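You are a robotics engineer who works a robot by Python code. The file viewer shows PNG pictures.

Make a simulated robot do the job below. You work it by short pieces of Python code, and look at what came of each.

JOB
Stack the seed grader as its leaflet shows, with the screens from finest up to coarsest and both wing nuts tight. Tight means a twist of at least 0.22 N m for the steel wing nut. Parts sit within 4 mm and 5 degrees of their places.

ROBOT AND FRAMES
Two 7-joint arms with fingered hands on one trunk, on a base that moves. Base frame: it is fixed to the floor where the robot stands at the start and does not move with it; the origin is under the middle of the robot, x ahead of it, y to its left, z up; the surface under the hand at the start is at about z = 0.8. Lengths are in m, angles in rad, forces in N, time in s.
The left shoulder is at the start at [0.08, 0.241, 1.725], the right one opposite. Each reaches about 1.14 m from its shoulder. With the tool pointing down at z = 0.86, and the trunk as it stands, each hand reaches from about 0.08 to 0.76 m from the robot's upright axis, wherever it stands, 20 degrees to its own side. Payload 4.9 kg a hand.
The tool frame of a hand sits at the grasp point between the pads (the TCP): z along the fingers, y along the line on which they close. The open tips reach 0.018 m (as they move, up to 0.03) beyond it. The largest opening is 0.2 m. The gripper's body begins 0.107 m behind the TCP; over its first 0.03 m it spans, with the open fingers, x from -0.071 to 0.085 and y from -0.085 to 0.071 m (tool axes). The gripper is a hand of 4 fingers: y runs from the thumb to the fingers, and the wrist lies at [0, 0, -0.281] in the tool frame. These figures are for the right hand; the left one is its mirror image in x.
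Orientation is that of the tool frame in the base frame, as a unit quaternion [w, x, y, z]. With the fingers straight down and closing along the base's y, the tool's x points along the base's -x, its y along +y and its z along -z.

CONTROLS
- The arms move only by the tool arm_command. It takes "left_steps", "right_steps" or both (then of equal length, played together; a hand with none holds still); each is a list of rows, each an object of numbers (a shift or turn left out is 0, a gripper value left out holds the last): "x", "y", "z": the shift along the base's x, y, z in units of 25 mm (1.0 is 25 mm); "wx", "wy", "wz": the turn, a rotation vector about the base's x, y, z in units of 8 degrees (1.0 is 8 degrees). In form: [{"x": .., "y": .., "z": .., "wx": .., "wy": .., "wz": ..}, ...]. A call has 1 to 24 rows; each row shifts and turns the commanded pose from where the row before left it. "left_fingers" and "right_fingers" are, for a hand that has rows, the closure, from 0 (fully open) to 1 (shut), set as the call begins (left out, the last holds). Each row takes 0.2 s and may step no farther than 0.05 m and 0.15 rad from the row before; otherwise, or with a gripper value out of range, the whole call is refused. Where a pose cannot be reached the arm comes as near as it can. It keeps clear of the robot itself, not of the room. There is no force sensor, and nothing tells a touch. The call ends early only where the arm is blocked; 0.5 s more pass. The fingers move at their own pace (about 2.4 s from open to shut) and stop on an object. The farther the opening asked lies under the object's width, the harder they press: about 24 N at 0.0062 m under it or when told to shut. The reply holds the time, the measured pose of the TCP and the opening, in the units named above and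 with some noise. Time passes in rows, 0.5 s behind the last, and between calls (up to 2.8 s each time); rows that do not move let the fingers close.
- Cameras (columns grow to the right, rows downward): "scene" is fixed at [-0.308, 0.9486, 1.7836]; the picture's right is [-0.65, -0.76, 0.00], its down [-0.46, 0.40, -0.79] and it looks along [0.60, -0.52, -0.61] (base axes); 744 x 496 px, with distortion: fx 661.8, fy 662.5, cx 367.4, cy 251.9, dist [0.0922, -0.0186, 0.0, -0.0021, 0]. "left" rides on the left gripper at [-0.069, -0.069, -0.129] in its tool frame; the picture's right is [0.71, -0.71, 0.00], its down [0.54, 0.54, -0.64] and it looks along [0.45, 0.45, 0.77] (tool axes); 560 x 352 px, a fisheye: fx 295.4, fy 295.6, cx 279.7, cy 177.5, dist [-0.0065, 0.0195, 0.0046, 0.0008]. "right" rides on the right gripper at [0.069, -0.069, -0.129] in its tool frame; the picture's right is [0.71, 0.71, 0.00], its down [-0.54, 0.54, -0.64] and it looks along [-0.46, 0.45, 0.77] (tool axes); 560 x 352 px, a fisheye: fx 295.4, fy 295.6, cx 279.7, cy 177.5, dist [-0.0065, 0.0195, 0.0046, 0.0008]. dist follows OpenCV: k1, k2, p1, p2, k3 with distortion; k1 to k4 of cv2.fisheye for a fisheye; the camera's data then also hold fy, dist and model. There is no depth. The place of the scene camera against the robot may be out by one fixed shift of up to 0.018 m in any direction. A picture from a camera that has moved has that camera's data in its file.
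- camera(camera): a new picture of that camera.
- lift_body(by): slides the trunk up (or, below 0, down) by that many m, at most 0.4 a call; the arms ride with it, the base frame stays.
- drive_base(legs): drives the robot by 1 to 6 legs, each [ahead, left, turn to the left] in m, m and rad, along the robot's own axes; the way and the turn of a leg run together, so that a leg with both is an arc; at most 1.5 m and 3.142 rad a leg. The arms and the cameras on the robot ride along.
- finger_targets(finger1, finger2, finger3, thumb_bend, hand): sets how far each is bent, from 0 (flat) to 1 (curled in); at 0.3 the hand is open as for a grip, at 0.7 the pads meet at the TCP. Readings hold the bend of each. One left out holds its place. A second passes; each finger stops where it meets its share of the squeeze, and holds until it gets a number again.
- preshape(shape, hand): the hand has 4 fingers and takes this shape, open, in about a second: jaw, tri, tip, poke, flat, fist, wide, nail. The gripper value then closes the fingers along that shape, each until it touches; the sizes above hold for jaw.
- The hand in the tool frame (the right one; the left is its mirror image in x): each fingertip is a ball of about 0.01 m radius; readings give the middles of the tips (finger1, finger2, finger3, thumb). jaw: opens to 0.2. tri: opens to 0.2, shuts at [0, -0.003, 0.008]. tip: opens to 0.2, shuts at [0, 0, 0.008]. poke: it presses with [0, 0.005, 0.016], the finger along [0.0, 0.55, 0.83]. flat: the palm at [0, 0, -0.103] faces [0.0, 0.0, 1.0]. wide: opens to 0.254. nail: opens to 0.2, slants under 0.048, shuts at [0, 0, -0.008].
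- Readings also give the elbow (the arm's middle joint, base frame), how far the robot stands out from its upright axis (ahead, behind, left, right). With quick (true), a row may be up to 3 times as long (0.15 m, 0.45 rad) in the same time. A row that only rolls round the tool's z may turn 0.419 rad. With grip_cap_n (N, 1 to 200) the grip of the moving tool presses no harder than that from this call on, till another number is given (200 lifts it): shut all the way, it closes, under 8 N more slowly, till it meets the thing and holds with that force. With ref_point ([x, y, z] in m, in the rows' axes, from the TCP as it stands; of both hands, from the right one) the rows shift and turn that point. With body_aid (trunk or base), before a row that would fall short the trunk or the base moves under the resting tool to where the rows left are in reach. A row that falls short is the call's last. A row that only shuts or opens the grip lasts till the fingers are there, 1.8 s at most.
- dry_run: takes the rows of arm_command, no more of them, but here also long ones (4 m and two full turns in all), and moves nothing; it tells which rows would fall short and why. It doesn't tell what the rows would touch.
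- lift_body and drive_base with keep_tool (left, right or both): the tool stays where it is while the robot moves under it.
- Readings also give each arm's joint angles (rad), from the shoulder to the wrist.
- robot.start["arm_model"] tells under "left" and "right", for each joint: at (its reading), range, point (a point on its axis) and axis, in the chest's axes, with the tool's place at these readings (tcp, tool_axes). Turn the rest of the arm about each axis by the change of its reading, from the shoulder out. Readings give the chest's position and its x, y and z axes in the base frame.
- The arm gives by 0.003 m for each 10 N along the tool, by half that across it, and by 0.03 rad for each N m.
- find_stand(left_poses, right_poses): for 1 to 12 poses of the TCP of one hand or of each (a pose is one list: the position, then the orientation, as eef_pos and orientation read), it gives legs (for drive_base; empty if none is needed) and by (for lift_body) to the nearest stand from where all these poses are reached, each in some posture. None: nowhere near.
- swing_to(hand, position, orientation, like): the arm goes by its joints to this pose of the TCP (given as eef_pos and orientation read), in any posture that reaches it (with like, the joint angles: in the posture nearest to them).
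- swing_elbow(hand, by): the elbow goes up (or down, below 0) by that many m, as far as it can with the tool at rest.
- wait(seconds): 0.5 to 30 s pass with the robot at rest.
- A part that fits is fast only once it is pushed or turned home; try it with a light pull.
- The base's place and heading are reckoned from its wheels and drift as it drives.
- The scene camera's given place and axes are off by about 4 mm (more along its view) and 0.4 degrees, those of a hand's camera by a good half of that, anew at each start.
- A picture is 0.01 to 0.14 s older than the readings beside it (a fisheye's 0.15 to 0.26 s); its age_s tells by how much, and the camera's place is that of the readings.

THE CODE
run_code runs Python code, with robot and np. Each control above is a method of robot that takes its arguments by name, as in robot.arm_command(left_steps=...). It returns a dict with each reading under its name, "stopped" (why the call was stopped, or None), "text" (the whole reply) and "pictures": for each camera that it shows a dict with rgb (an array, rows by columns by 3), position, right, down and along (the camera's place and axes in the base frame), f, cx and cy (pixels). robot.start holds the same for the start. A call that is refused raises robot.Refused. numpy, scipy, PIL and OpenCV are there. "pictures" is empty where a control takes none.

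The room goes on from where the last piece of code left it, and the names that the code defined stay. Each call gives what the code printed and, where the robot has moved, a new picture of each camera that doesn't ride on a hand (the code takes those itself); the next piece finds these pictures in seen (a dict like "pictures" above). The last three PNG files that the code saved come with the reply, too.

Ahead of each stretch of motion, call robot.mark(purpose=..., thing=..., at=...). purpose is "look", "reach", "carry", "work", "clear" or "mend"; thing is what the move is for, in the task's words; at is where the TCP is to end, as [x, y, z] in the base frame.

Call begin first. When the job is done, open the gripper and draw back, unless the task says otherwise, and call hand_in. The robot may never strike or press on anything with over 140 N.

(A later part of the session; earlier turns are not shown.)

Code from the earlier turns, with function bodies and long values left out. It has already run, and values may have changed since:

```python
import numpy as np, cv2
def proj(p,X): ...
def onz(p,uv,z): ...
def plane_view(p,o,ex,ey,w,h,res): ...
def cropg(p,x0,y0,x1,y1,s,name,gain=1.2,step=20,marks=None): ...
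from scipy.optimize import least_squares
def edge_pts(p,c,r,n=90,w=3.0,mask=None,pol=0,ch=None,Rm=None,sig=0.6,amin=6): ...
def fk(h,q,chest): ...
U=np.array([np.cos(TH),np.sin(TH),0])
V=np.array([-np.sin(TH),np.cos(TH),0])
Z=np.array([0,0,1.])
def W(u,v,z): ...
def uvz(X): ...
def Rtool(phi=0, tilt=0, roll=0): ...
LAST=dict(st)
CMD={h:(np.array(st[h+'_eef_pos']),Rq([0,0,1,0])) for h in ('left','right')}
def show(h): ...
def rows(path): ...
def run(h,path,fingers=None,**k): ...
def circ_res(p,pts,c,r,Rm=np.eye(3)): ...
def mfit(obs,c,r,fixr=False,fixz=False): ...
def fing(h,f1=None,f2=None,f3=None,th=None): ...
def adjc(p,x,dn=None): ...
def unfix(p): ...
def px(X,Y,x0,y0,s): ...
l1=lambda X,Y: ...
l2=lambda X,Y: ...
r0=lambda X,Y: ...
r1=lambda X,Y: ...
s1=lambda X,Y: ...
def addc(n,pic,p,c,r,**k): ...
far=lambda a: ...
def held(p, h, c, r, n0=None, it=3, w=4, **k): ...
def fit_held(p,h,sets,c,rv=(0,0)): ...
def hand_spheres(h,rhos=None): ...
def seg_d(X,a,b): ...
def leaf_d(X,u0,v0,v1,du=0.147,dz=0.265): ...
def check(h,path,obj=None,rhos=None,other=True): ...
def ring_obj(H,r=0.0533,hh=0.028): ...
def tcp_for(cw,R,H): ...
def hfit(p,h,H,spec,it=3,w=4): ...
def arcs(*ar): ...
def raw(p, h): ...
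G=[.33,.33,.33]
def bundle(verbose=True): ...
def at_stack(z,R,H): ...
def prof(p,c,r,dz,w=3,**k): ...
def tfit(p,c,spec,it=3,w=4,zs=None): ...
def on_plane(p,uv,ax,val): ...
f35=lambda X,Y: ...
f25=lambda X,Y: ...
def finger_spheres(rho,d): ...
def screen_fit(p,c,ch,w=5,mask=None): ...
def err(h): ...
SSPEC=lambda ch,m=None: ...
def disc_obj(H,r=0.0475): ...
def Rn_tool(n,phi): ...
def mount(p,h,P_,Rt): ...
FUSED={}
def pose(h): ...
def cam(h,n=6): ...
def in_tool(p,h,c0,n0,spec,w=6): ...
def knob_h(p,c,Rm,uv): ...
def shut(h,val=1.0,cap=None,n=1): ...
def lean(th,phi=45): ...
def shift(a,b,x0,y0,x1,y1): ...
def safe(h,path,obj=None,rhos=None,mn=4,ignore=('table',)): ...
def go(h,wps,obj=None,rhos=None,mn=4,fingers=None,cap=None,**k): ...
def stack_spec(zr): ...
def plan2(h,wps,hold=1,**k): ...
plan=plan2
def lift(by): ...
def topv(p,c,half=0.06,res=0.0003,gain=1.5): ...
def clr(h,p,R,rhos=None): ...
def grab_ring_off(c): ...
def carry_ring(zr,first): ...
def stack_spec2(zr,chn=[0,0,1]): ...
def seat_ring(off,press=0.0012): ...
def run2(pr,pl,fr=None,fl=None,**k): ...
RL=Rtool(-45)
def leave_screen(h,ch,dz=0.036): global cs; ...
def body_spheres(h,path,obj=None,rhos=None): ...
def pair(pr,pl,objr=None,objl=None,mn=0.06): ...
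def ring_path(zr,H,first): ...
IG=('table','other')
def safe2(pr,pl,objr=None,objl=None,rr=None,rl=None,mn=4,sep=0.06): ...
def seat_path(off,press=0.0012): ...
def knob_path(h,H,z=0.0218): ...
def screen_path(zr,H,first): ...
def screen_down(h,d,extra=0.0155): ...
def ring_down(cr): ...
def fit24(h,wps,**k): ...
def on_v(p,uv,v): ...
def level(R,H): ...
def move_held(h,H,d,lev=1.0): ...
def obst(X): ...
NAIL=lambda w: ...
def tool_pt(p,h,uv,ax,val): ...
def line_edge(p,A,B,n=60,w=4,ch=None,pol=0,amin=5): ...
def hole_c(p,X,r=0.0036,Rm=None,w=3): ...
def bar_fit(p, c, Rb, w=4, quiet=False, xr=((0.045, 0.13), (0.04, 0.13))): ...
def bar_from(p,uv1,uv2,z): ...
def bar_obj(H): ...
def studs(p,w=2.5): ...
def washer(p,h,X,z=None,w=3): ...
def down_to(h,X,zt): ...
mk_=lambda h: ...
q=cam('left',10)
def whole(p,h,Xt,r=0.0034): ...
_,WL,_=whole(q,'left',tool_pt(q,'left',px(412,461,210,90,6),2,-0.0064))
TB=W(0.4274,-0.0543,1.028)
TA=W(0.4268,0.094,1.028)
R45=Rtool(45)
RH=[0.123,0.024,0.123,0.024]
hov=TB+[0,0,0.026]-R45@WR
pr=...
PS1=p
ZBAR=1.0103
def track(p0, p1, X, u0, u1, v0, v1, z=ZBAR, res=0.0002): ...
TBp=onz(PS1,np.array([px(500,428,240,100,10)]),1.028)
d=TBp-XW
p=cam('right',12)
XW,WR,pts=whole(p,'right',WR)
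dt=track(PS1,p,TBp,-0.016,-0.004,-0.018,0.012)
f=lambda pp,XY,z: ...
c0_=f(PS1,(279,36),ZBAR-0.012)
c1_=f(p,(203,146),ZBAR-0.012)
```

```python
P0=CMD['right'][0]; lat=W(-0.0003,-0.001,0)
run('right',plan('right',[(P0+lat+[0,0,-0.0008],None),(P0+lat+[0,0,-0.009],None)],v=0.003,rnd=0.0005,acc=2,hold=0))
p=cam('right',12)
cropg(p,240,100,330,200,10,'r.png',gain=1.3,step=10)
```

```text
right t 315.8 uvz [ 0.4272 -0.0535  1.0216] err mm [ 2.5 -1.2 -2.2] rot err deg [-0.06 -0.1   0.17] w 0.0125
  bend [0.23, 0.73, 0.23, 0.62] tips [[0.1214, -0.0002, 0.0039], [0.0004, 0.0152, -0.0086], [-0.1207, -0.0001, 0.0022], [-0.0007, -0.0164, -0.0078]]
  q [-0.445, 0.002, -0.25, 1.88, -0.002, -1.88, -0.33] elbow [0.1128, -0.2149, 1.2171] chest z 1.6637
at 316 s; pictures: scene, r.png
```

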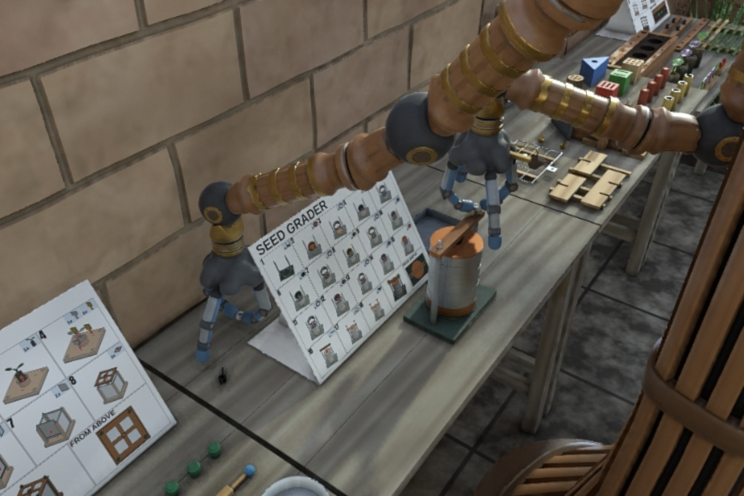

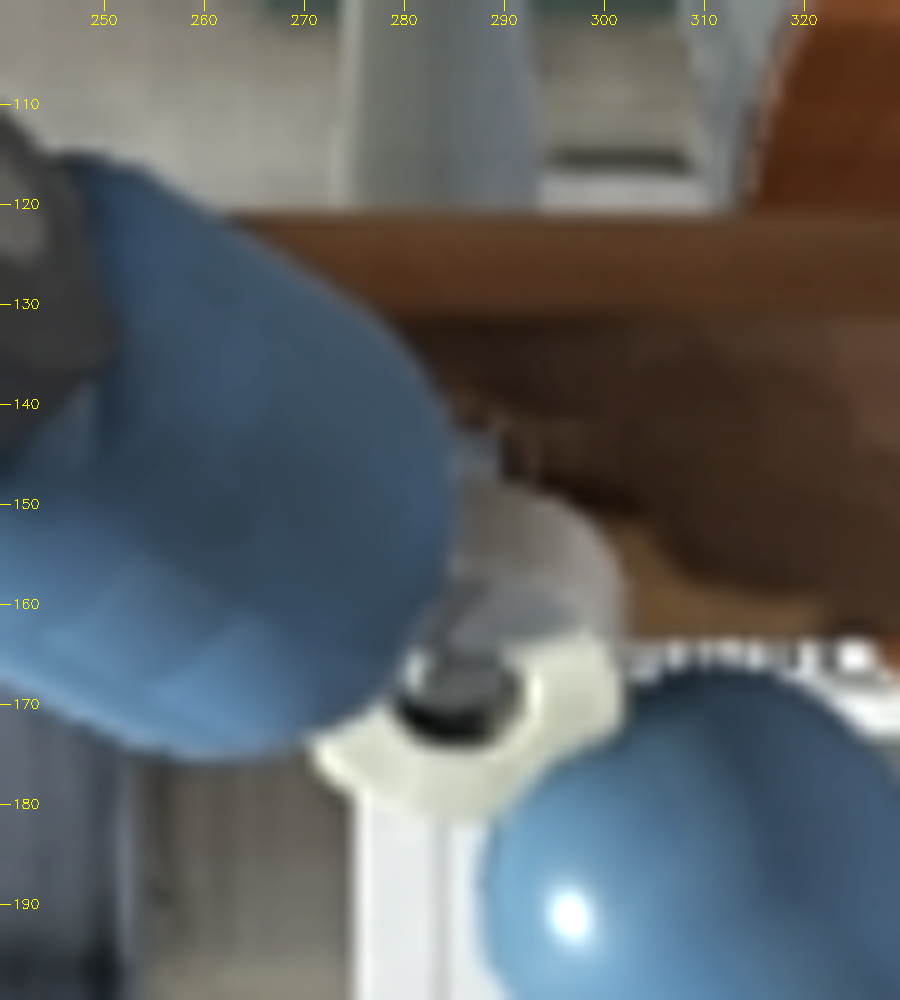

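```python
P0=CMD['right'][0]
run('right',plan('right',[(P0+W(-0.0003,0,-0.0075),None)],v=0.004,acc=2,hold=0))
up=CMD['right'][0]+W(0,0,0.032)
robot.mark(purpose='clear',thing='washer',at=[float(x) for x in up])
run('right',[CMD['right']]*3+plan('right',[(up,None)],v=0.014,acc=2)[1:],fingers=1-0.034/0.2)
p=cam('right',12); PS2=p; cropg(p,240,90,330,190,9,'r.png',gain=1.3,step=10)
q=cam('left',10); _,WL,pts=whole(q,'left',WL); cropg(q,240,120,320,200,9,'l.png',gain=1.6,step=10,marks=[pts])
```

```text
right t 316.9 uvz [ 0.4271 -0.0529  1.0149] err mm [ 2.6 -0.6 -1.4] rot err deg [-0.1   0.06  0.17] w 0.013
  bend [0.23, 0.73, 0.23, 0.62] tips [[0.1214, -0.0002, 0.0039], [-0.0006, 0.0154, -0.0088], [-0.1207, -0.0001, 0.0022], [-0.0007, -0.0164, -0.0078]]
  q [-0.445, -0.003, -0.25, 1.866, -0.003, -1.861, -0.33] elbow [0.1084, -0.2169, 1.2185] chest z 1.6637
right t 319.7 uvz [ 0.4277 -0.0549  1.0461] err mm [ 3.3 -2.6 -2.2] rot err deg [-0.06 -0.1   0.17] w 0.0351
  bend [0.0, 0.69, 0.0, 0.58] tips [[0.1458, -0.0009, -0.0128], [-0.0002, 0.0269, -0.0085], [-0.1453, -0.0006, -0.0133], [0.0, -0.027, -0.0081]]
  q [-0.445, 0.014, -0.251, 1.93, 0.002, -1.941, -0.326] elbow [0.1175, -0.2143, 1.219] chest z 1.6637
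Traceback (most recent call last):
  File "code183", line 5, in whole
    so=least_squares(lambda x:circ_res(p,pts,X+Rt[:,:2]@x,r,Rt@np.diag([1,-1,-1])),[0,0],loss='cauchy',f_scale=.3,x_scale=.001); X=X+Rt[:,:2]@so.x
  File "code183", line 5, in <lambda>
    so=least_squares(lambda x:circ_res(p,pts,X+Rt[:,:2]@x,r,Rt@np.diag([1,-1,-1])),[0,0],loss='cauchy',f_scale=.3,x_scale=.001); X=X+Rt[:,:2]@so.x
                              ~~~~~~~~^^^^^^^^^^^^^^^^^^^^^^^^^^^^^^^^^^^^^^^^^^^^
  File "code19", line 5, in circ_res
    d=ray(p,pts); n=Rm[:,2]; t=((c-p['position'])@n)/(d@n); X=p['position']+d*t[:,None]
  File "code2", line 18, in ray
    x=(uv[:,0]-p['cx'])/p['f']; y=(uv[:,1]-p['cy'])/p['fy']; td=np.hypot(x,y); th=td.copy(); k=p['dist']
       ~~^^^^^
IndexError: index 0 is out of bounds for axis 1 with size 0
at 320 s; pictures: scene, r.png
```

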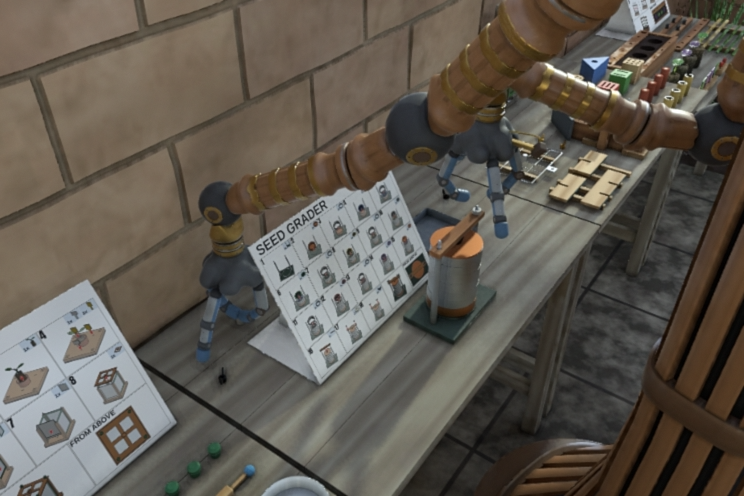

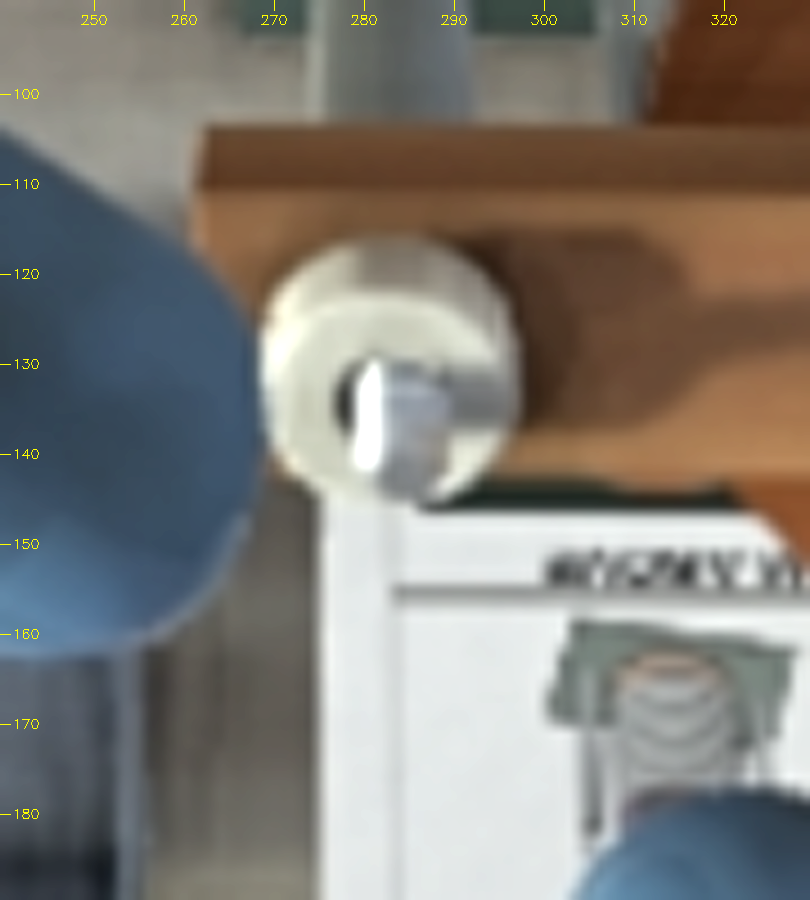

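```python
q=cam('left',3)
show('left')
from PIL import Image
Image.fromarray(np.clip(q['rgb'],0,255).astype(np.uint8)).resize((1120,704),Image.LANCZOS).save('l.png')
import inspect
```

```text
left t 319.7 uvz [0.7546 0.3272 0.8271] err mm [ 0.9 -2.5  3.3] rot err deg [-0.09  0.2  -0.27] w 0.0
  bend [0.23, 0.75, 0.22, 0.65] tips [[-0.1208, -0.0006, 0.0046], [-0.0003, 0.0085, -0.0084], [0.1215, -0.0002, 0.0033], [-0.0002, -0.0087, -0.0087]]
  q [0.068, 0.599, 0.88, 0.696, -0.494, -1.155, -0.236] elbow [0.351, 0.2925, 1.3094] chest z 1.6637
at 320 s; pictures: l.png
```

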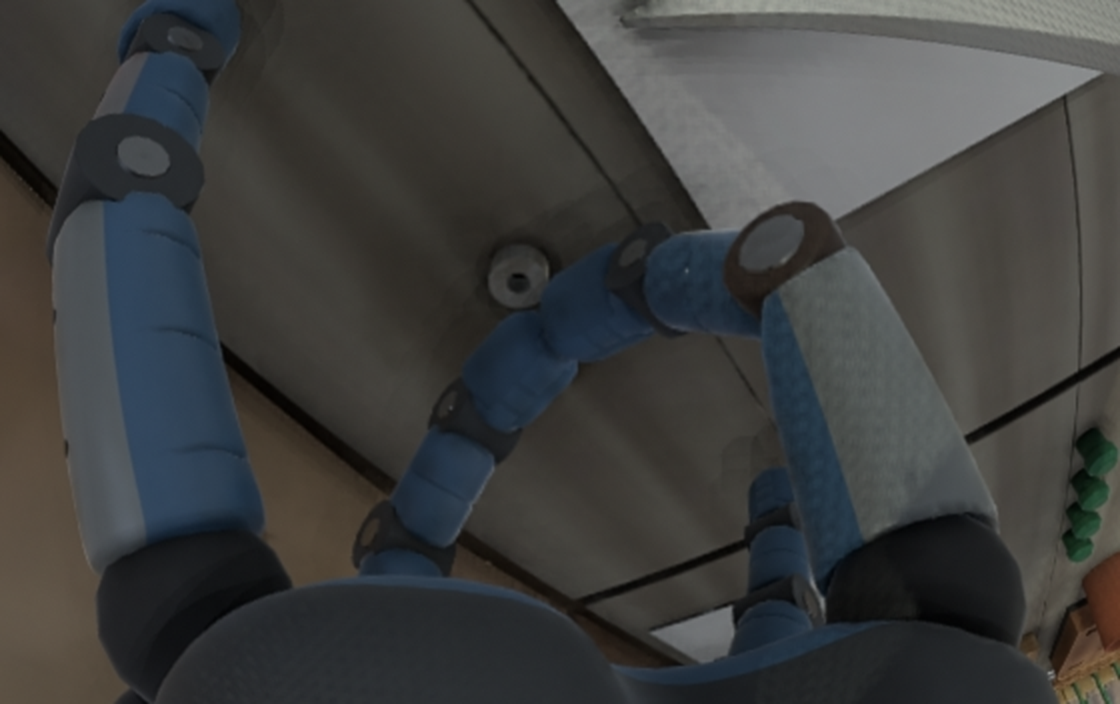

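```python
X0=onz(q,[259.5,138],0.808); print(uvz(X0))
XW,pp=washer(q,'left',X0,0.808)
XW2,pp=washer(q,'left',XW,None,w=1.5)
cropg(q,220,100,330,200,8,'l.png',gain=1.6,marks=pp)
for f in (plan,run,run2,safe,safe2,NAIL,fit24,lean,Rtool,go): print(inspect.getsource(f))
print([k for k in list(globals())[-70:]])
```

```text
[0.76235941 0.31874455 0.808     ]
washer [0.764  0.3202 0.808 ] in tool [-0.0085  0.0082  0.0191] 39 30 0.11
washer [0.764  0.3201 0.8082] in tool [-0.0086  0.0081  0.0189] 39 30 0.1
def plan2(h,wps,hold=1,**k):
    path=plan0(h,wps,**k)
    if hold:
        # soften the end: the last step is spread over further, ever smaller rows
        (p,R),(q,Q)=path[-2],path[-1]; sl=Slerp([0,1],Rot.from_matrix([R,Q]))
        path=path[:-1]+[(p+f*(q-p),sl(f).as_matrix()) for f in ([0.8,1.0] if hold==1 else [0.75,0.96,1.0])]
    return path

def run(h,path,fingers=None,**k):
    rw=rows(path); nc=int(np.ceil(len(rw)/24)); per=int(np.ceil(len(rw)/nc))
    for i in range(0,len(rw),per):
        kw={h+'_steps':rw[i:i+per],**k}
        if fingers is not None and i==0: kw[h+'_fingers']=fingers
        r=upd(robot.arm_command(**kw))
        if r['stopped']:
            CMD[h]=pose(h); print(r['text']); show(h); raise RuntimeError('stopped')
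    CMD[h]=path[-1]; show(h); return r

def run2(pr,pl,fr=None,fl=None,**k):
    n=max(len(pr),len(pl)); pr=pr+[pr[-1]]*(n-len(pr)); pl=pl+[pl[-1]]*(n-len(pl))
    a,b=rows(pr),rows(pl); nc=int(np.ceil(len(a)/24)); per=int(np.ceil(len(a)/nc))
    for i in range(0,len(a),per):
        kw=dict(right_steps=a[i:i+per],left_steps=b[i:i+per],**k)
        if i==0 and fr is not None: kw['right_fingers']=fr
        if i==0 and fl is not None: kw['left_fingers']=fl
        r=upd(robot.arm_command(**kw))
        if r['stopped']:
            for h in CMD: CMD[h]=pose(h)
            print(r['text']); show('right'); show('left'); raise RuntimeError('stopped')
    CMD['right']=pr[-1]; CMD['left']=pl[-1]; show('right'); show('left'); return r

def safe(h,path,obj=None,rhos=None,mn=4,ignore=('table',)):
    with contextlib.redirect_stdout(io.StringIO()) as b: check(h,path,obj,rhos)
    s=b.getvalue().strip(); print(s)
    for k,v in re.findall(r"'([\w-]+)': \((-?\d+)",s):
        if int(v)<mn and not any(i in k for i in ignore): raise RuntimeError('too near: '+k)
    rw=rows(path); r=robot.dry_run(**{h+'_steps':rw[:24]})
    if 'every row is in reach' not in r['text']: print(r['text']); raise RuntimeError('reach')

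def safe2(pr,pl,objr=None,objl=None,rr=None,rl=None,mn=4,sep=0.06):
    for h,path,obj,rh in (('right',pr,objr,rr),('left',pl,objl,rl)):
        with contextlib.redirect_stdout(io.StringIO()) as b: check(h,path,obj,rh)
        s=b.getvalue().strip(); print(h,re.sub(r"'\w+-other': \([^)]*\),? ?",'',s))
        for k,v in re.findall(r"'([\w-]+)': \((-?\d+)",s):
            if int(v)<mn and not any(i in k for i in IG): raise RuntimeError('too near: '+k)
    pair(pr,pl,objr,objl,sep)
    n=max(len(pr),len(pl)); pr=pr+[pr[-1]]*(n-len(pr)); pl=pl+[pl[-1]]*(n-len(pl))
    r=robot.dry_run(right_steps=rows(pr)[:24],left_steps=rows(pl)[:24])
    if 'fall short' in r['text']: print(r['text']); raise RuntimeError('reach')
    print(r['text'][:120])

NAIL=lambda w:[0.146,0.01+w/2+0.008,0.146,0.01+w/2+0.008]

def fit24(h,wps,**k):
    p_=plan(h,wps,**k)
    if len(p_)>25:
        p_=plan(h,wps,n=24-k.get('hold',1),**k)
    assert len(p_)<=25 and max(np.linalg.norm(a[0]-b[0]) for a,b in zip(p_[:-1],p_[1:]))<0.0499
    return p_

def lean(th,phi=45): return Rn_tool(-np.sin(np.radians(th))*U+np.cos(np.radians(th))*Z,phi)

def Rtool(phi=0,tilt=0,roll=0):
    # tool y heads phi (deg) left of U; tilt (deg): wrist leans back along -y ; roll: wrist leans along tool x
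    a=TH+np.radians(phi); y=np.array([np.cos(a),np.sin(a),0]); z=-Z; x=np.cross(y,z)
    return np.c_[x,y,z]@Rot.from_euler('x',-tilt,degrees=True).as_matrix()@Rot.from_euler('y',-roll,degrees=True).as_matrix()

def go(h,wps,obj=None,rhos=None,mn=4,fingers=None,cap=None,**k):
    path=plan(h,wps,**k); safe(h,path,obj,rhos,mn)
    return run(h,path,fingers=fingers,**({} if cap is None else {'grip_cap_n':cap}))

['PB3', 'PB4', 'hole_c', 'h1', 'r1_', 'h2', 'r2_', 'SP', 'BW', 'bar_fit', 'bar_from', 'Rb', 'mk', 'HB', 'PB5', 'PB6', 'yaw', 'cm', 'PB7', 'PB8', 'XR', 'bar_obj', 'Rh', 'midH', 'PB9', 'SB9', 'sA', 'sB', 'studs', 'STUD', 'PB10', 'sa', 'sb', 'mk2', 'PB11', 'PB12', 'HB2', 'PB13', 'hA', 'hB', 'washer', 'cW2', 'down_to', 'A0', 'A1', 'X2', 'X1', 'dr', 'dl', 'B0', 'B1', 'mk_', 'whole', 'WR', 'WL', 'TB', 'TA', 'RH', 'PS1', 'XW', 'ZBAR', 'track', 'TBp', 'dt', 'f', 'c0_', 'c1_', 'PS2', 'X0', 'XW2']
at 320 s; pictures: l.png
```

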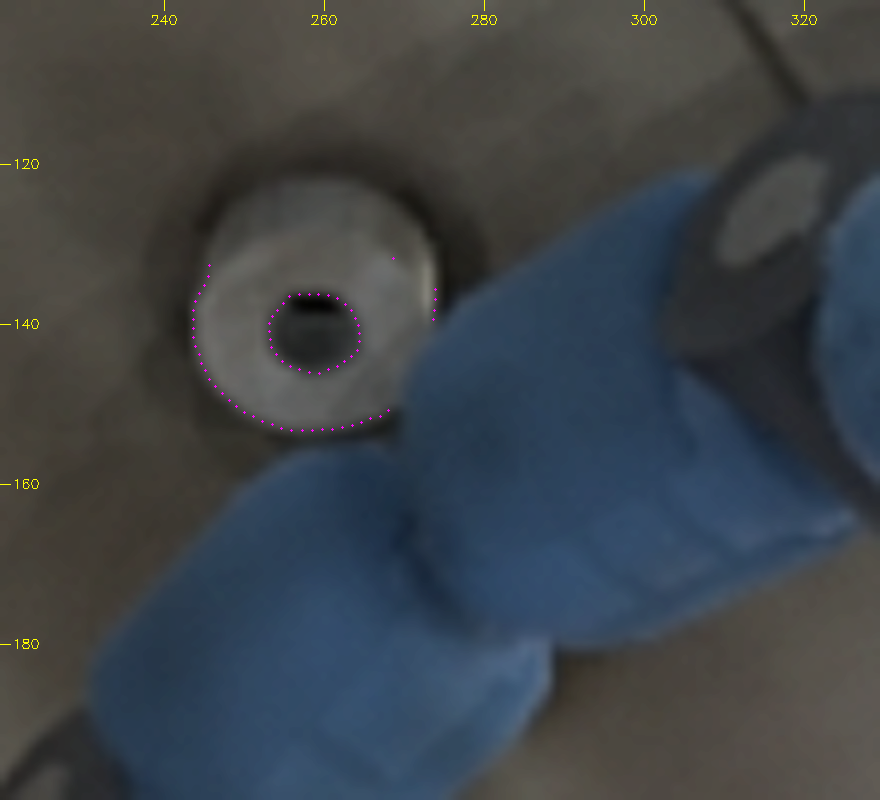

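```python
print(WR,WL)
P_,Rt=pose('left')
T=np.array(LAST['left_fingertips'])
def ball(p,C,r):
    d=C-p['position']; D=np.linalg.norm(d); d/=D
    a=np.cross(d,[0,0,1.]); a/=np.linalg.norm(a); b=np.cross(d,a)
    rr=r*np.sqrt(1-(r/D)**2); c=C-d*r*r/D
    return np.array([proj(p,c+rr*(np.cos(t)*a+np.sin(t)*b)) for t in np.linspace(0,2*np.pi,60)]).reshape(-1,2)
mk=[(ball(q,P_+Rt@T[i],0.01),(255,0,255)) for i in (1,3)]+[(ball(q,P_+Rt@T[i],0.0086),(0,255,0)) for i in (1,3)]
cropg(q,215,110,335,230,8,'l.png',gain=2.0,marks=mk)
for nm in ('PS1','PS2'):
    cropg(globals()[nm],220,110,340,230,7,nm+'.png',gain=1.5)
```

```text
[ 0.00045261  0.00016421 -0.0058    ] [-0.00076371 -0.00040844 -0.0064    ]
at 320 s; pictures: l.png, PS1.png, PS2.png
```

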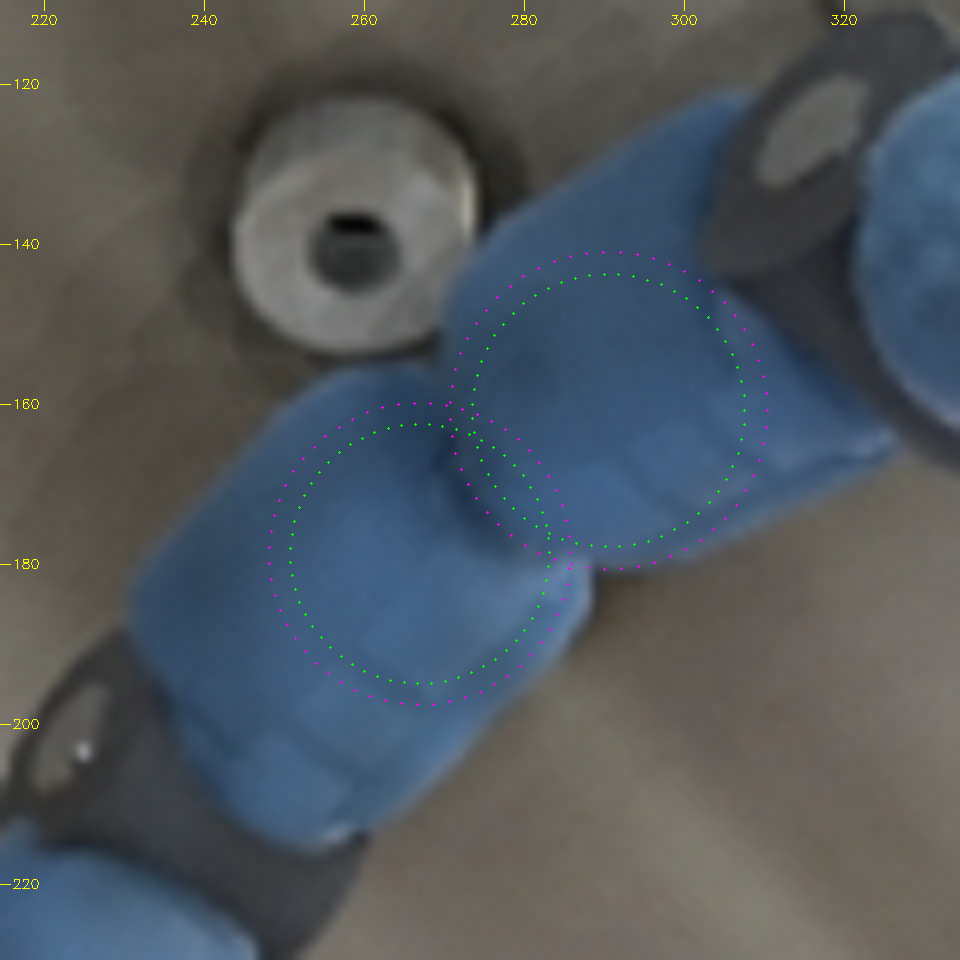

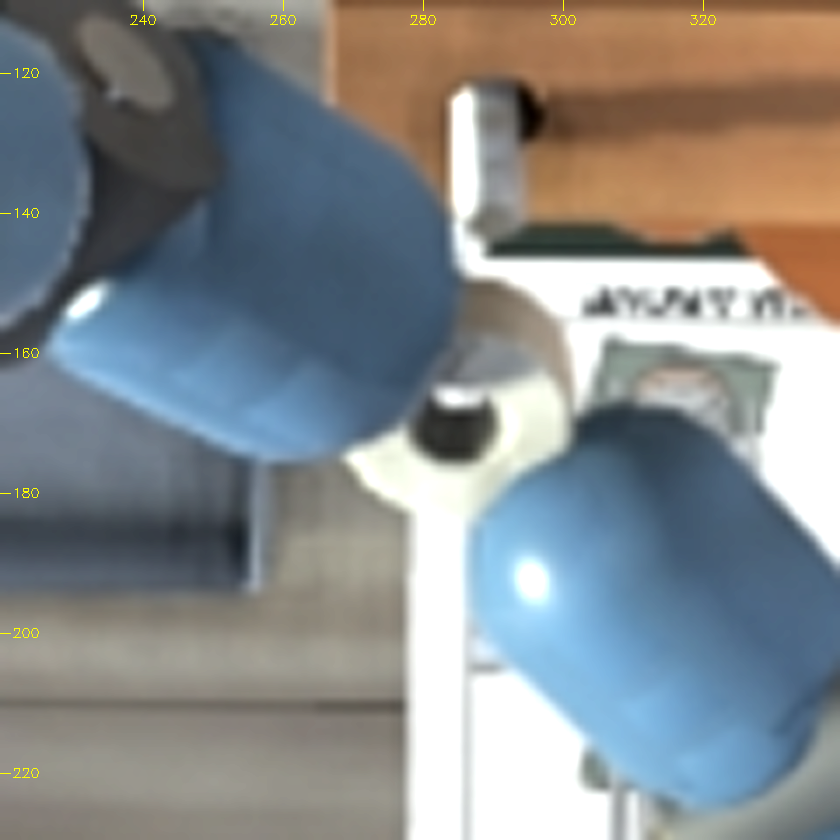

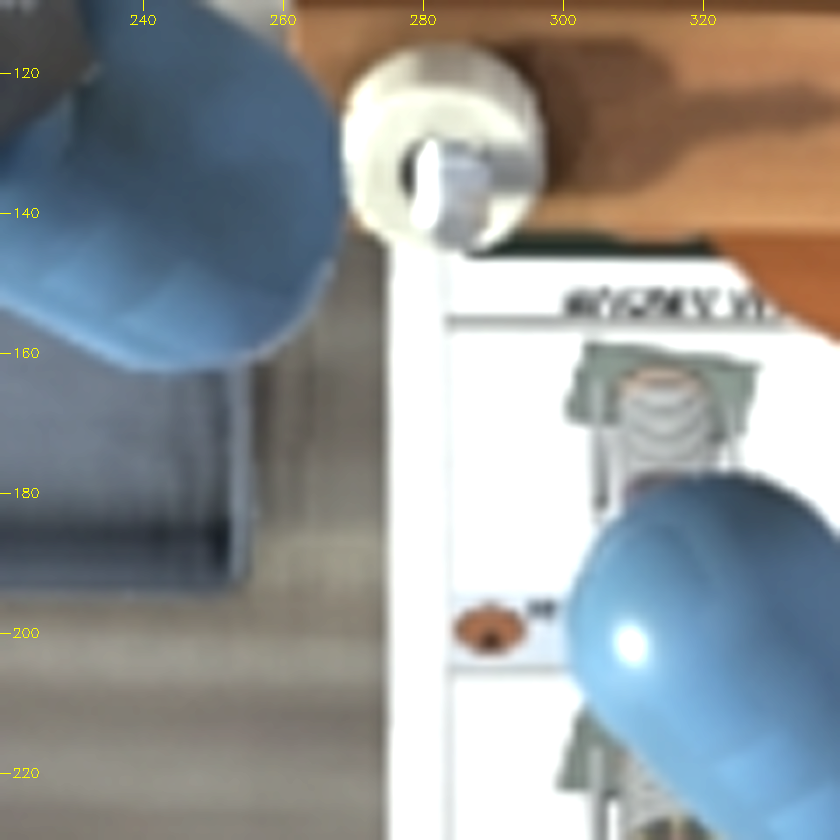

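```python
print(IG)
show('right')
N2=W(0.661,-0.352,0.80)
R110=Rtool(110)
pr=plan('right',[(W(0.43,-0.075,1.058),None),(W(0.47,-0.24,1.055),Rtool(70)),(W(0.63,-0.345,0.97),Rtool(103)),(W(0.661,-0.352,0.885),R110)],hold=2)
P_,Rt=pose('left')
tgt=CMD['left'][0]+(XW-P_)+Z*0.0075
pl=plan('left',[(tgt+Z*0.008,None),(tgt,None)],v=0.004,hold=2)
print(len(pr),len(pl),uvz(tgt))
safe2(pr,pl,rr=NAIL(0.035),rl=NAIL(0.029))
```

```text
('table', 'other')
right t 319.7 uvz [ 0.4272 -0.0542  1.047 ] err mm [ 2.8 -2.  -1.3] rot err deg [-0.08 -0.03  0.2 ] w 0.0351
  bend [0.0, 0.69, 0.0, 0.58] tips [[0.1458, -0.0009, -0.0128], [-0.0002, 0.0269, -0.0085], [-0.1453, -0.0006, -0.0133], [0.0, -0.027, -0.0081]]
  q [-0.445, 0.014, -0.251, 1.93, 0.002, -1.941, -0.326] elbow [0.1175, -0.2143, 1.219] chest z 1.6637
18 11 [0.76311815 0.32269425 0.81217591]
right clear: {'hand-postB': (23, 1)} rows 17 q4 min 0.90 q6 -1.98..-1.38 q7 -2.02..-0.33
left clear: {'hand-wall': (34, 6), 'hand-table': (-7, 10), 'hand-prop': (10, 1), 'arm-leaflet': (24, 10)} rows 10 q4 min 0.54 q6 -1.15..-1.07 q7 -0.23..-0.19
between arms min 0.130 at row 0 of 17
every row is in reach
left fingertips at the last pose, as now bent (base frame): [[0.715, 0.377, 0.811], [0.675, 0.491,
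at 320 s; pictures: scene
```

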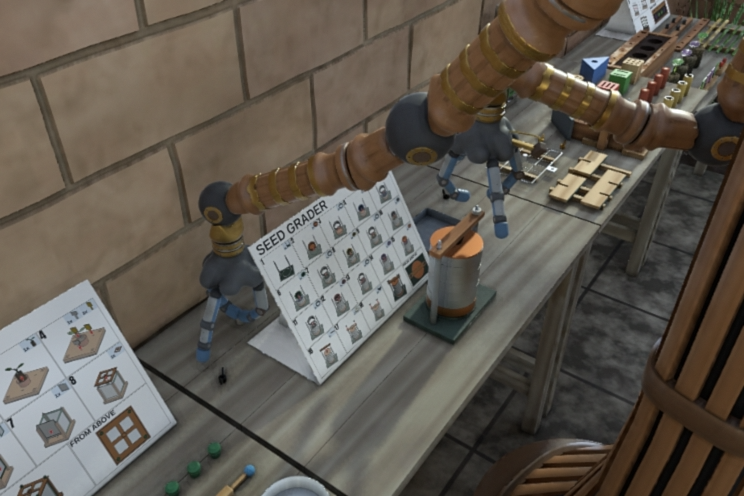

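```python
robot.mark(purpose='mend',thing='washer that slid out of the left pinch',at=tgt.tolist())
run2(pr,pl,fl=0.855)
q=cam('left',4); XW,pp=washer(q,'left',XW,0.808)
cropg(q,220,110,340,230,7,'l.png',gain=1.8,marks=pp)
PN=cam('right',4)
cropg(PN,200,40,380,200,5,'r.png',gain=1.6)
```

```text
right t 324.1 uvz [ 0.6621 -0.3535  0.8842] err mm [ 1.1 -1.5 -0.8] rot err deg [-0.11 -0.01  0.06] w 0.0351
  bend [0.0, 0.69, 0.0, 0.58] tips [[0.1458, -0.0009, -0.0128], [-0.0002, 0.0269, -0.0085], [-0.1453, -0.0006, -0.0133], [0.0, -0.027, -0.0081]]
  q [-0.049, 0.489, -0.058, 0.883, 0.026, -1.365, -2.059] elbow [0.3246, -0.2283, 1.2897] chest z 1.6645
left t 324.1 uvz [0.7636 0.3203 0.8138] err mm [ 0.5 -2.4  1.6] rot err deg [ 0.    0.16 -0.24] w 0.0288
  bend [0.0, 0.7, 0.0, 0.59] tips [[-0.1461, -0.0003, -0.0131], [-0.0003, 0.0236, -0.008], [0.146, 0.0001, -0.0131], [-0.0007, -0.0242, -0.0079]]
  q [0.133, 0.646, 0.853, 0.555, -0.538, -1.08, -0.195] elbow [0.3636, 0.3113, 1.3258] chest z 1.6645
washer [0.7635 0.321  0.808 ] in tool [ 0.0001 -0.0002  0.0069] 70 30 0.1
at 324 s; pictures: scene, l.png, r.png
```

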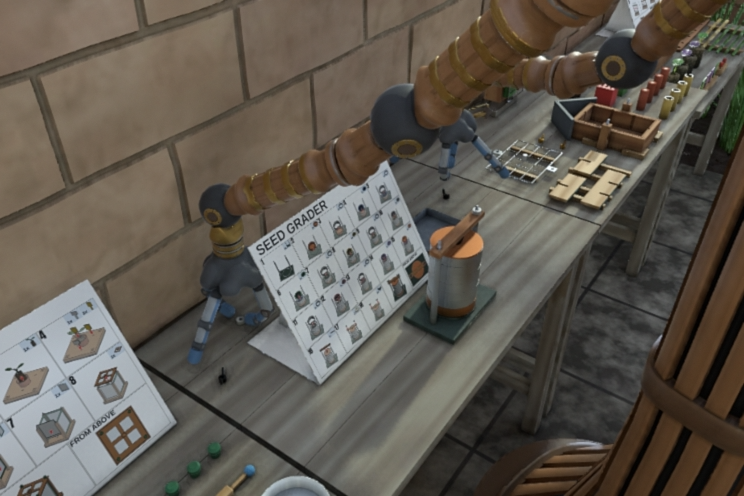

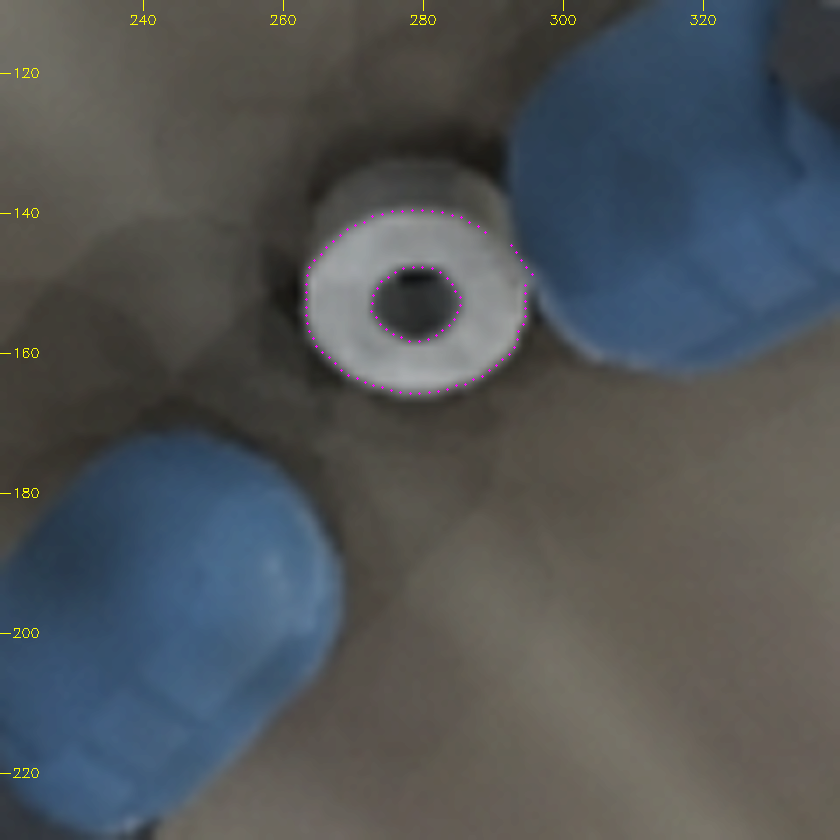

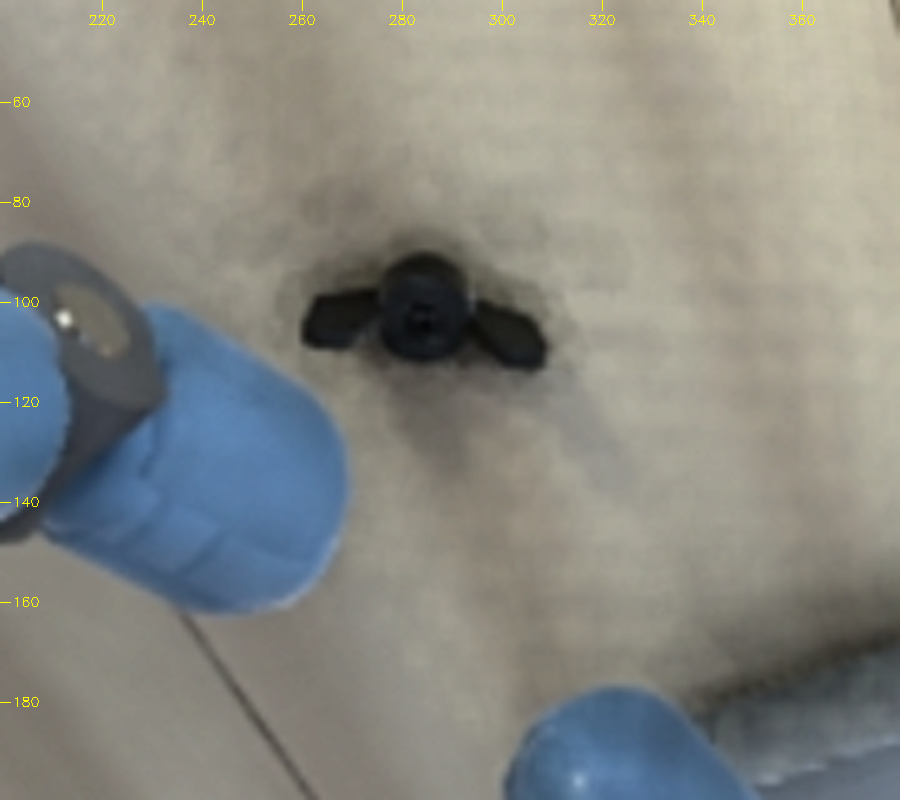

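```python
Xf,_=washer(q,'left',XW,None,w=1.5)
_,Pf,Rf=FUSED['left']; d=(Xf-Pf)@Rf; print('fused tool',d.round(4), ((XW-Pf)@Rf).round(4))
carry_w=[(W(0.768,0.325,0.99),None),(W(0.772,0.327,1.112),lean(5,10)),(W(0.60,0.25,1.115),lean(13,-10)),(W(0.455,0.115,1.085),lean(5,-40)),(W(0.4268,0.094,1.05),RL)]
st=(W(0.7635,0.322,0.825),CMD['left'][1])
pc=plan('left',carry_w,v=0.046,start=st,hold=2); print(len(pc))
check('left',[CMD['left']]+pc,None,RH)
```

```text
washer [0.7639 0.3215 0.8072] in tool [0.0004 0.0002 0.0077] 69 30 0.1
fused tool [0.0004 0.0002 0.0077] [ 0.0001 -0.0002  0.0069]
21
Traceback (most recent call last):
  File "code193", line 6, in <module>
    check('left',[CMD['left']]+pc,None,RH)
    ~~~~~^^^^^^^^^^^^^^^^^^^^^^^^^^^^^^^^^
  File "code33", line 37, in check
    oh='left' if h=='right' else 'right'; po,Ro=pose(oh); so=hand_spheres(oh); pto=fk(oh,LAST[oh+'_joint angles'],chest)[2]
                                                                                   ~~^^^^^^^^^^^^^^^^^^^^^^^^^^^^^^^^^^^
  File "code8", line 49, in fk
    C=np.array(st['chest axes']).T
               ~~^^^^^^^^^^^^^^
TypeError: tuple indices must be integers or slices, not str
at 324 s; pictures: none, as the robot has not moved
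```

```python
st=robot.start
print(np.round(fk('left',LAST['left_joint angles'],np.array(LAST['chest position']))[0],4),LAST['left_eef_pos'])
s0=(W(0.7635,0.322,0.825),CMD['left'][1])
pc=plan('left',carry_w,v=0.046,start=s0,hold=2); print(len(pc))
check('left',[CMD['left']]+pc,None,RH)
print(RH)
r_=robot.dry_run(left_steps=rows([CMD['left']]+pc)); print(r_['text'][:300])
print([round(float(np.linalg.norm(a[0]-b[0])),3) for a,b in zip(pc[:-1],pc[1:])])
```

```text
[0.6658 0.4915 0.8179] [0.6686, 0.4885, 0.8138]
21
clear: {'hand-postA': (16, 21), 'hand-leaflet': (19, 5), 'hand-wall': (37, 6), 'hand-table': (-1, 1), 'hand-prop': (18, 1), 'arm-leaflet': (27, 1)} rows 21 q4 min 0.59 q6 -1.90..-1.10 q7 -0.35..0.04
[0.123, 0.024, 0.123, 0.024]
every row is in reach
left fingertips at the last pose, as now bent (base frame): [[0.316, 0.064, 1.065], [0.413, 0.176, 1.06], [0.47, 0.312, 1.065], [0.373, 0.201, 1.06]]
[0.015, 0.03, 0.045, 0.045, 0.045, 0.045, 0.042, 0.032, 0.045, 0.045, 0.045, 0.045, 0.045, 0.045, 0.045, 0.044, 0.03, 0.011, 0.003, 0.001]
at 324 s; pictures: scene
```

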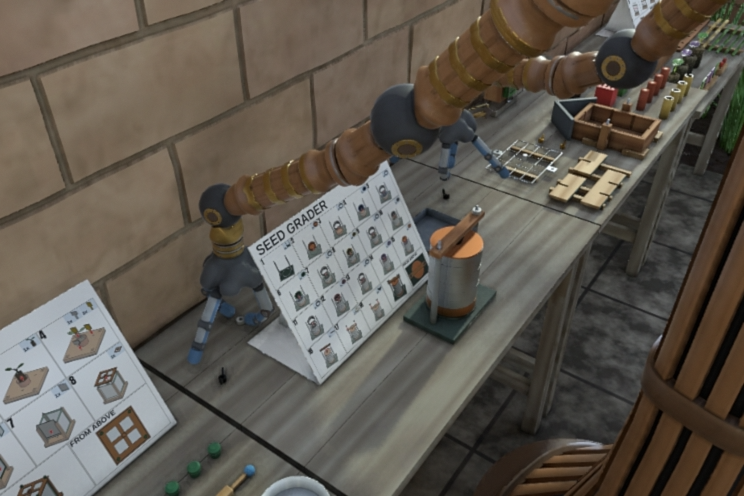

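```python
P_,Rt=pose('left')
tg=CMD['left'][0]+Rt@np.array([0.0005,0.0002,0.0132])
robot.mark(purpose='reach',thing='washer',at=tg.tolist())
run('left',plan('left',[(tg,None)],v=0.007,acc=3,hold=2))
q=cam('left',4); Xf,pp=washer(q,'left',Xf,None,w=2); Xz,_=washer(q,'left',Xf,0.808,w=1.5)
_,Pf,Rf=FUSED['left']; print('fused tool',((Xf-Pf)@Rf).round(4), ((Xz-Pf)@Rf).round(4))
cropg(q,220,110,340,230,7,'l.png',gain=1.8,marks=pp)
```

```text
left t 325.6 uvz [0.7644 0.3203 0.8002] err mm [ 1.2 -3.   1.2] rot err deg [ 0.    0.16 -0.24] w 0.0292
  bend [0.0, 0.71, 0.0, 0.59] tips [[-0.1461, -0.0003, -0.0131], [-0.0003, 0.0236, -0.008], [0.146, 0.0001, -0.0131], [-0.0007, -0.0242, -0.0079]]
  q [0.213, 0.691, 0.822, 0.396, -0.588, -0.997, -0.152] elbow [0.3735, 0.3351, 1.3372] chest z 1.6646
washer [0.7639 0.3203 0.807 ] in tool [-0.0003 -0.0003 -0.0059] 70 30 0.1
washer [0.7639 0.3202 0.8071] in tool [-0.0004 -0.0004 -0.006 ] 70 30 0.1
fused tool [-0.0003 -0.0003 -0.0059] [-0.0004 -0.0004 -0.006 ]
at 326 s; pictures: scene, l.png
```

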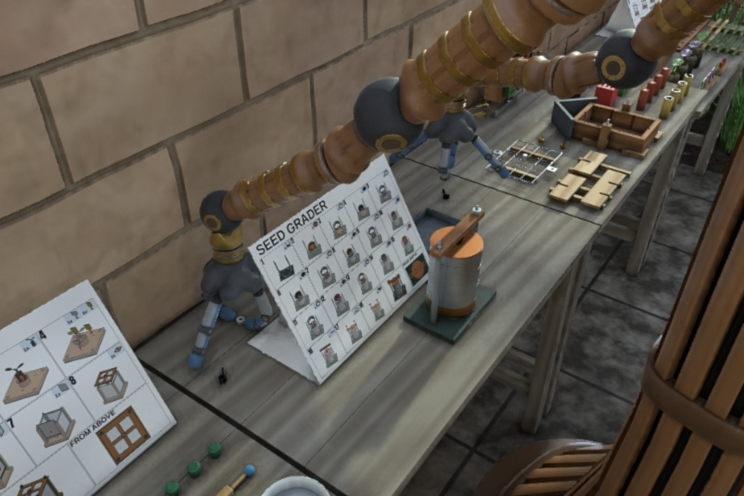

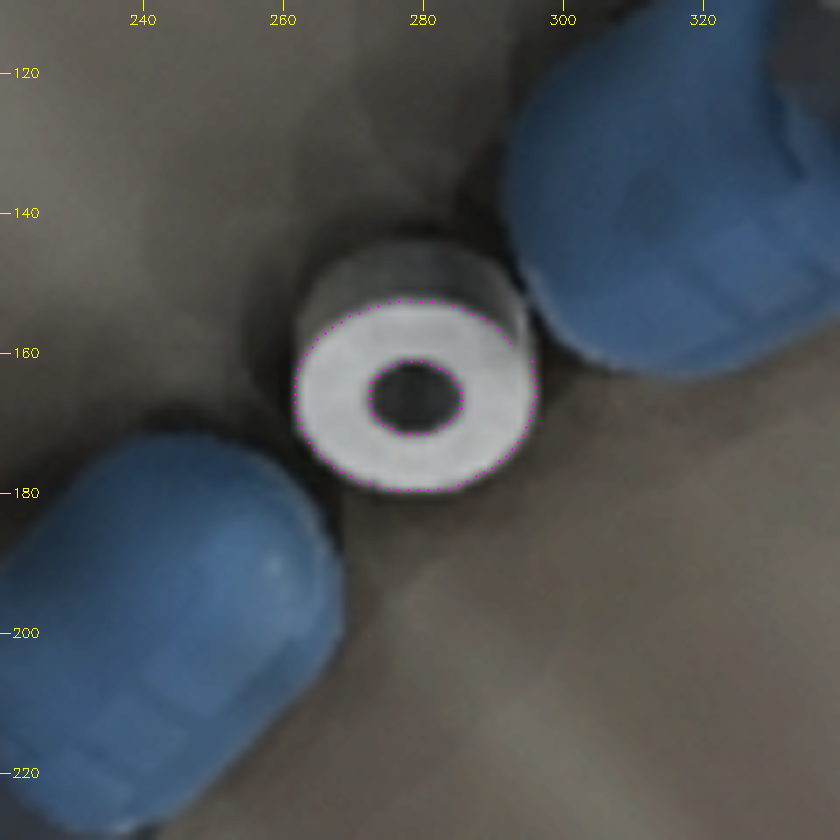

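```python
p0,R0c=CMD['left']
path=[(p0,R0c),(p0-Z*0.0004,R0c),(p0-Z*0.0004,R0c),(p0-Z*0.0004,R0c),(p0-Z*0.0004,R0c)]+[(p0+Z*z_,R0c) for z_ in (0.004,0.012,0.018,0.02)]
robot.mark(purpose='carry',thing='washer',at=W(0.4268,0.094,1.05).tolist())
run('left',path,fingers=1.0,grip_cap_n=2.5)
q=cam('left',1); Q0=q
ok=False
try:
    X,WL,pts=whole(q,'left',np.array([-0.0003,-0.0003,-0.0062])); ok=len(pts)>20 and abs(WL[0]+0.0003)<0.0009 and LAST['left_width']>0.012
except Exception as e: print(e)
if ok:
    pc=fit24('left',carry_w,v=0.046,hold=2)
    run('left',pc)
    q=cam('left',2)
    try: X,WL,pts=whole(q,'left',WL)
    except Exception as e: print(e); pts=np.zeros((0,2))
    cropg(q,230,100,330,200,9,'l.png',gain=1.2,step=10,marks=[pts,(proj(q,TA),(0,255,0))])
cropg(Q0,220,110,340,230,7,'l0.png',gain=1.8)
```

```text
left t 327.7 uvz [0.7619 0.3188 0.8209] err mm [-1.3 -4.4  1.9] rot err deg [ 0.    0.16 -0.24] w 0.0153
  bend [0.13, 0.73, 0.13, 0.62] tips [[-0.1357, 0.0002, -0.0035], [0.0004, 0.017, -0.0078], [0.1342, 0.0002, -0.0039], [0.0004, -0.0172, -0.0081]]
  q [0.105, 0.63, 0.855, 0.609, -0.515, -1.112, -0.204] elbow [0.3585, 0.3021, 1.3188] chest z 1.6645
hole [0.7619 0.3177 0.8268] in tool [-0.0007 -0.0001 -0.0062] 36
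left t 332.7 uvz [0.4236 0.0912 1.0532] err mm [-3.2 -2.8  3.2] rot err deg [-0.28  0.16 -0.09] w 0.0149
  bend [0.13, 0.73, 0.13, 0.62] tips [[-0.1342, -0.0001, -0.0043], [0.0004, 0.017, -0.0078], [0.1342, 0.0002, -0.0039], [-0.0001, -0.0162, -0.0077]]
  q [-0.888, -0.356, 0.55, 2.229, 0.197, -1.913, -0.119] elbow [0.0197, 0.3502, 1.2343] chest z 1.6642
hole [0.4232 0.0913 1.06  ] in tool [-0.0007  0.0001 -0.0062] 30
at 333 s; pictures: scene, l.png, l0.png
```

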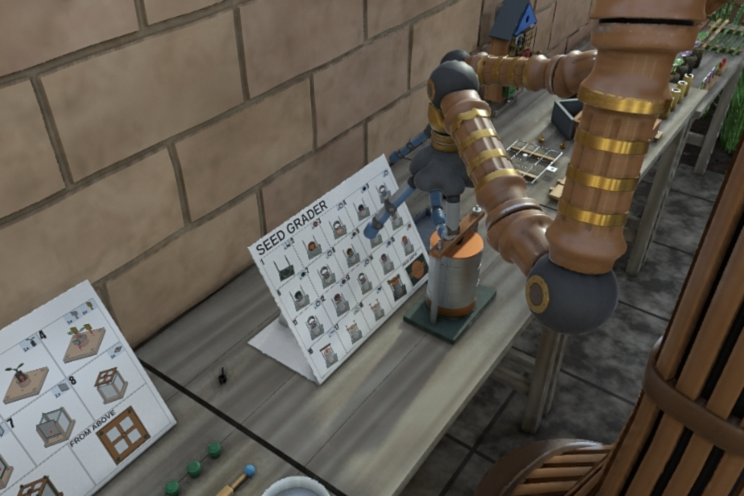

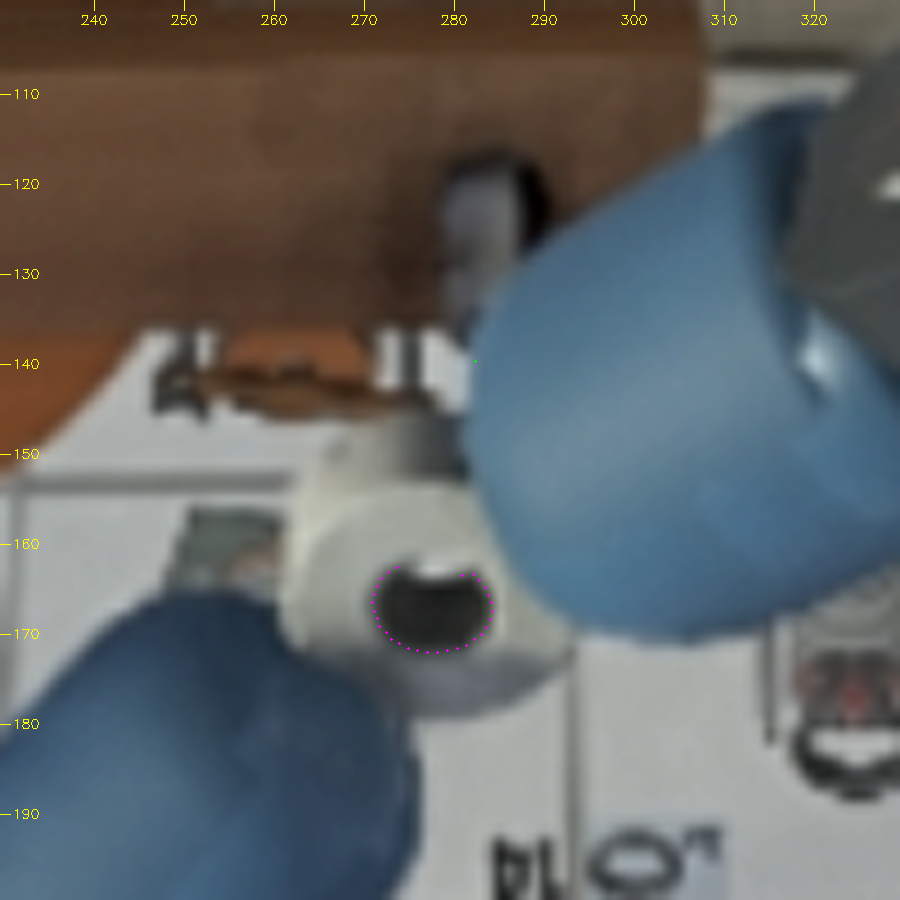

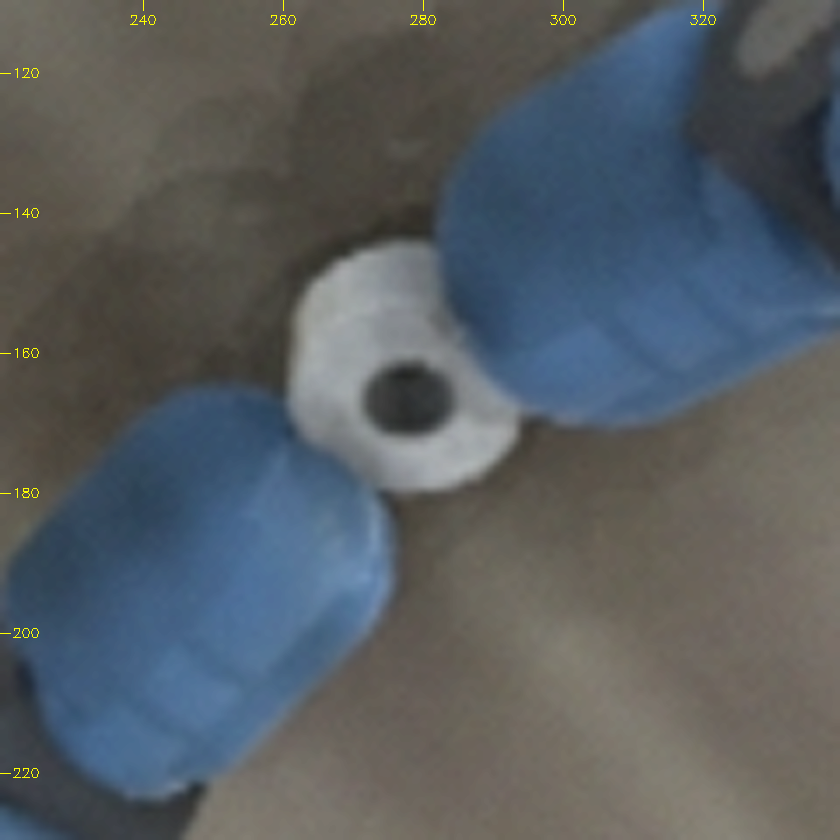

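```python
q=cam('left',6); PA1=q
X,WL,pts=whole(q,'left',WL)
def cyl(p,C,r,z0,z1):
    o=[]
    for z_ in (z0,z1): o+= [proj(p,np.r_[C[:2],z_]+r*np.array([np.cos(t),np.sin(t),0])) for t in np.linspace(0,2*np.pi,40)]
    return np.array(o).reshape(-1,2)
cropg(q,265,105,305,150,20,'l.png',gain=2.0,step=5,marks=[(cyl(q,TA,0.003,ZBAR,1.027),(0,255,0))])
print(LAST['t'])
cropg(PS1,270,112,310,157,20,'r.png',gain=1.0,step=5,marks=[(cyl(PS1,TB,0.003,ZBAR,1.027),(0,255,0))])
```

```text
hole [0.4232 0.0913 1.06  ] in tool [-0.0007  0.0001 -0.0062] 31
332.7
at 333 s; pictures: l.png, r.png
```

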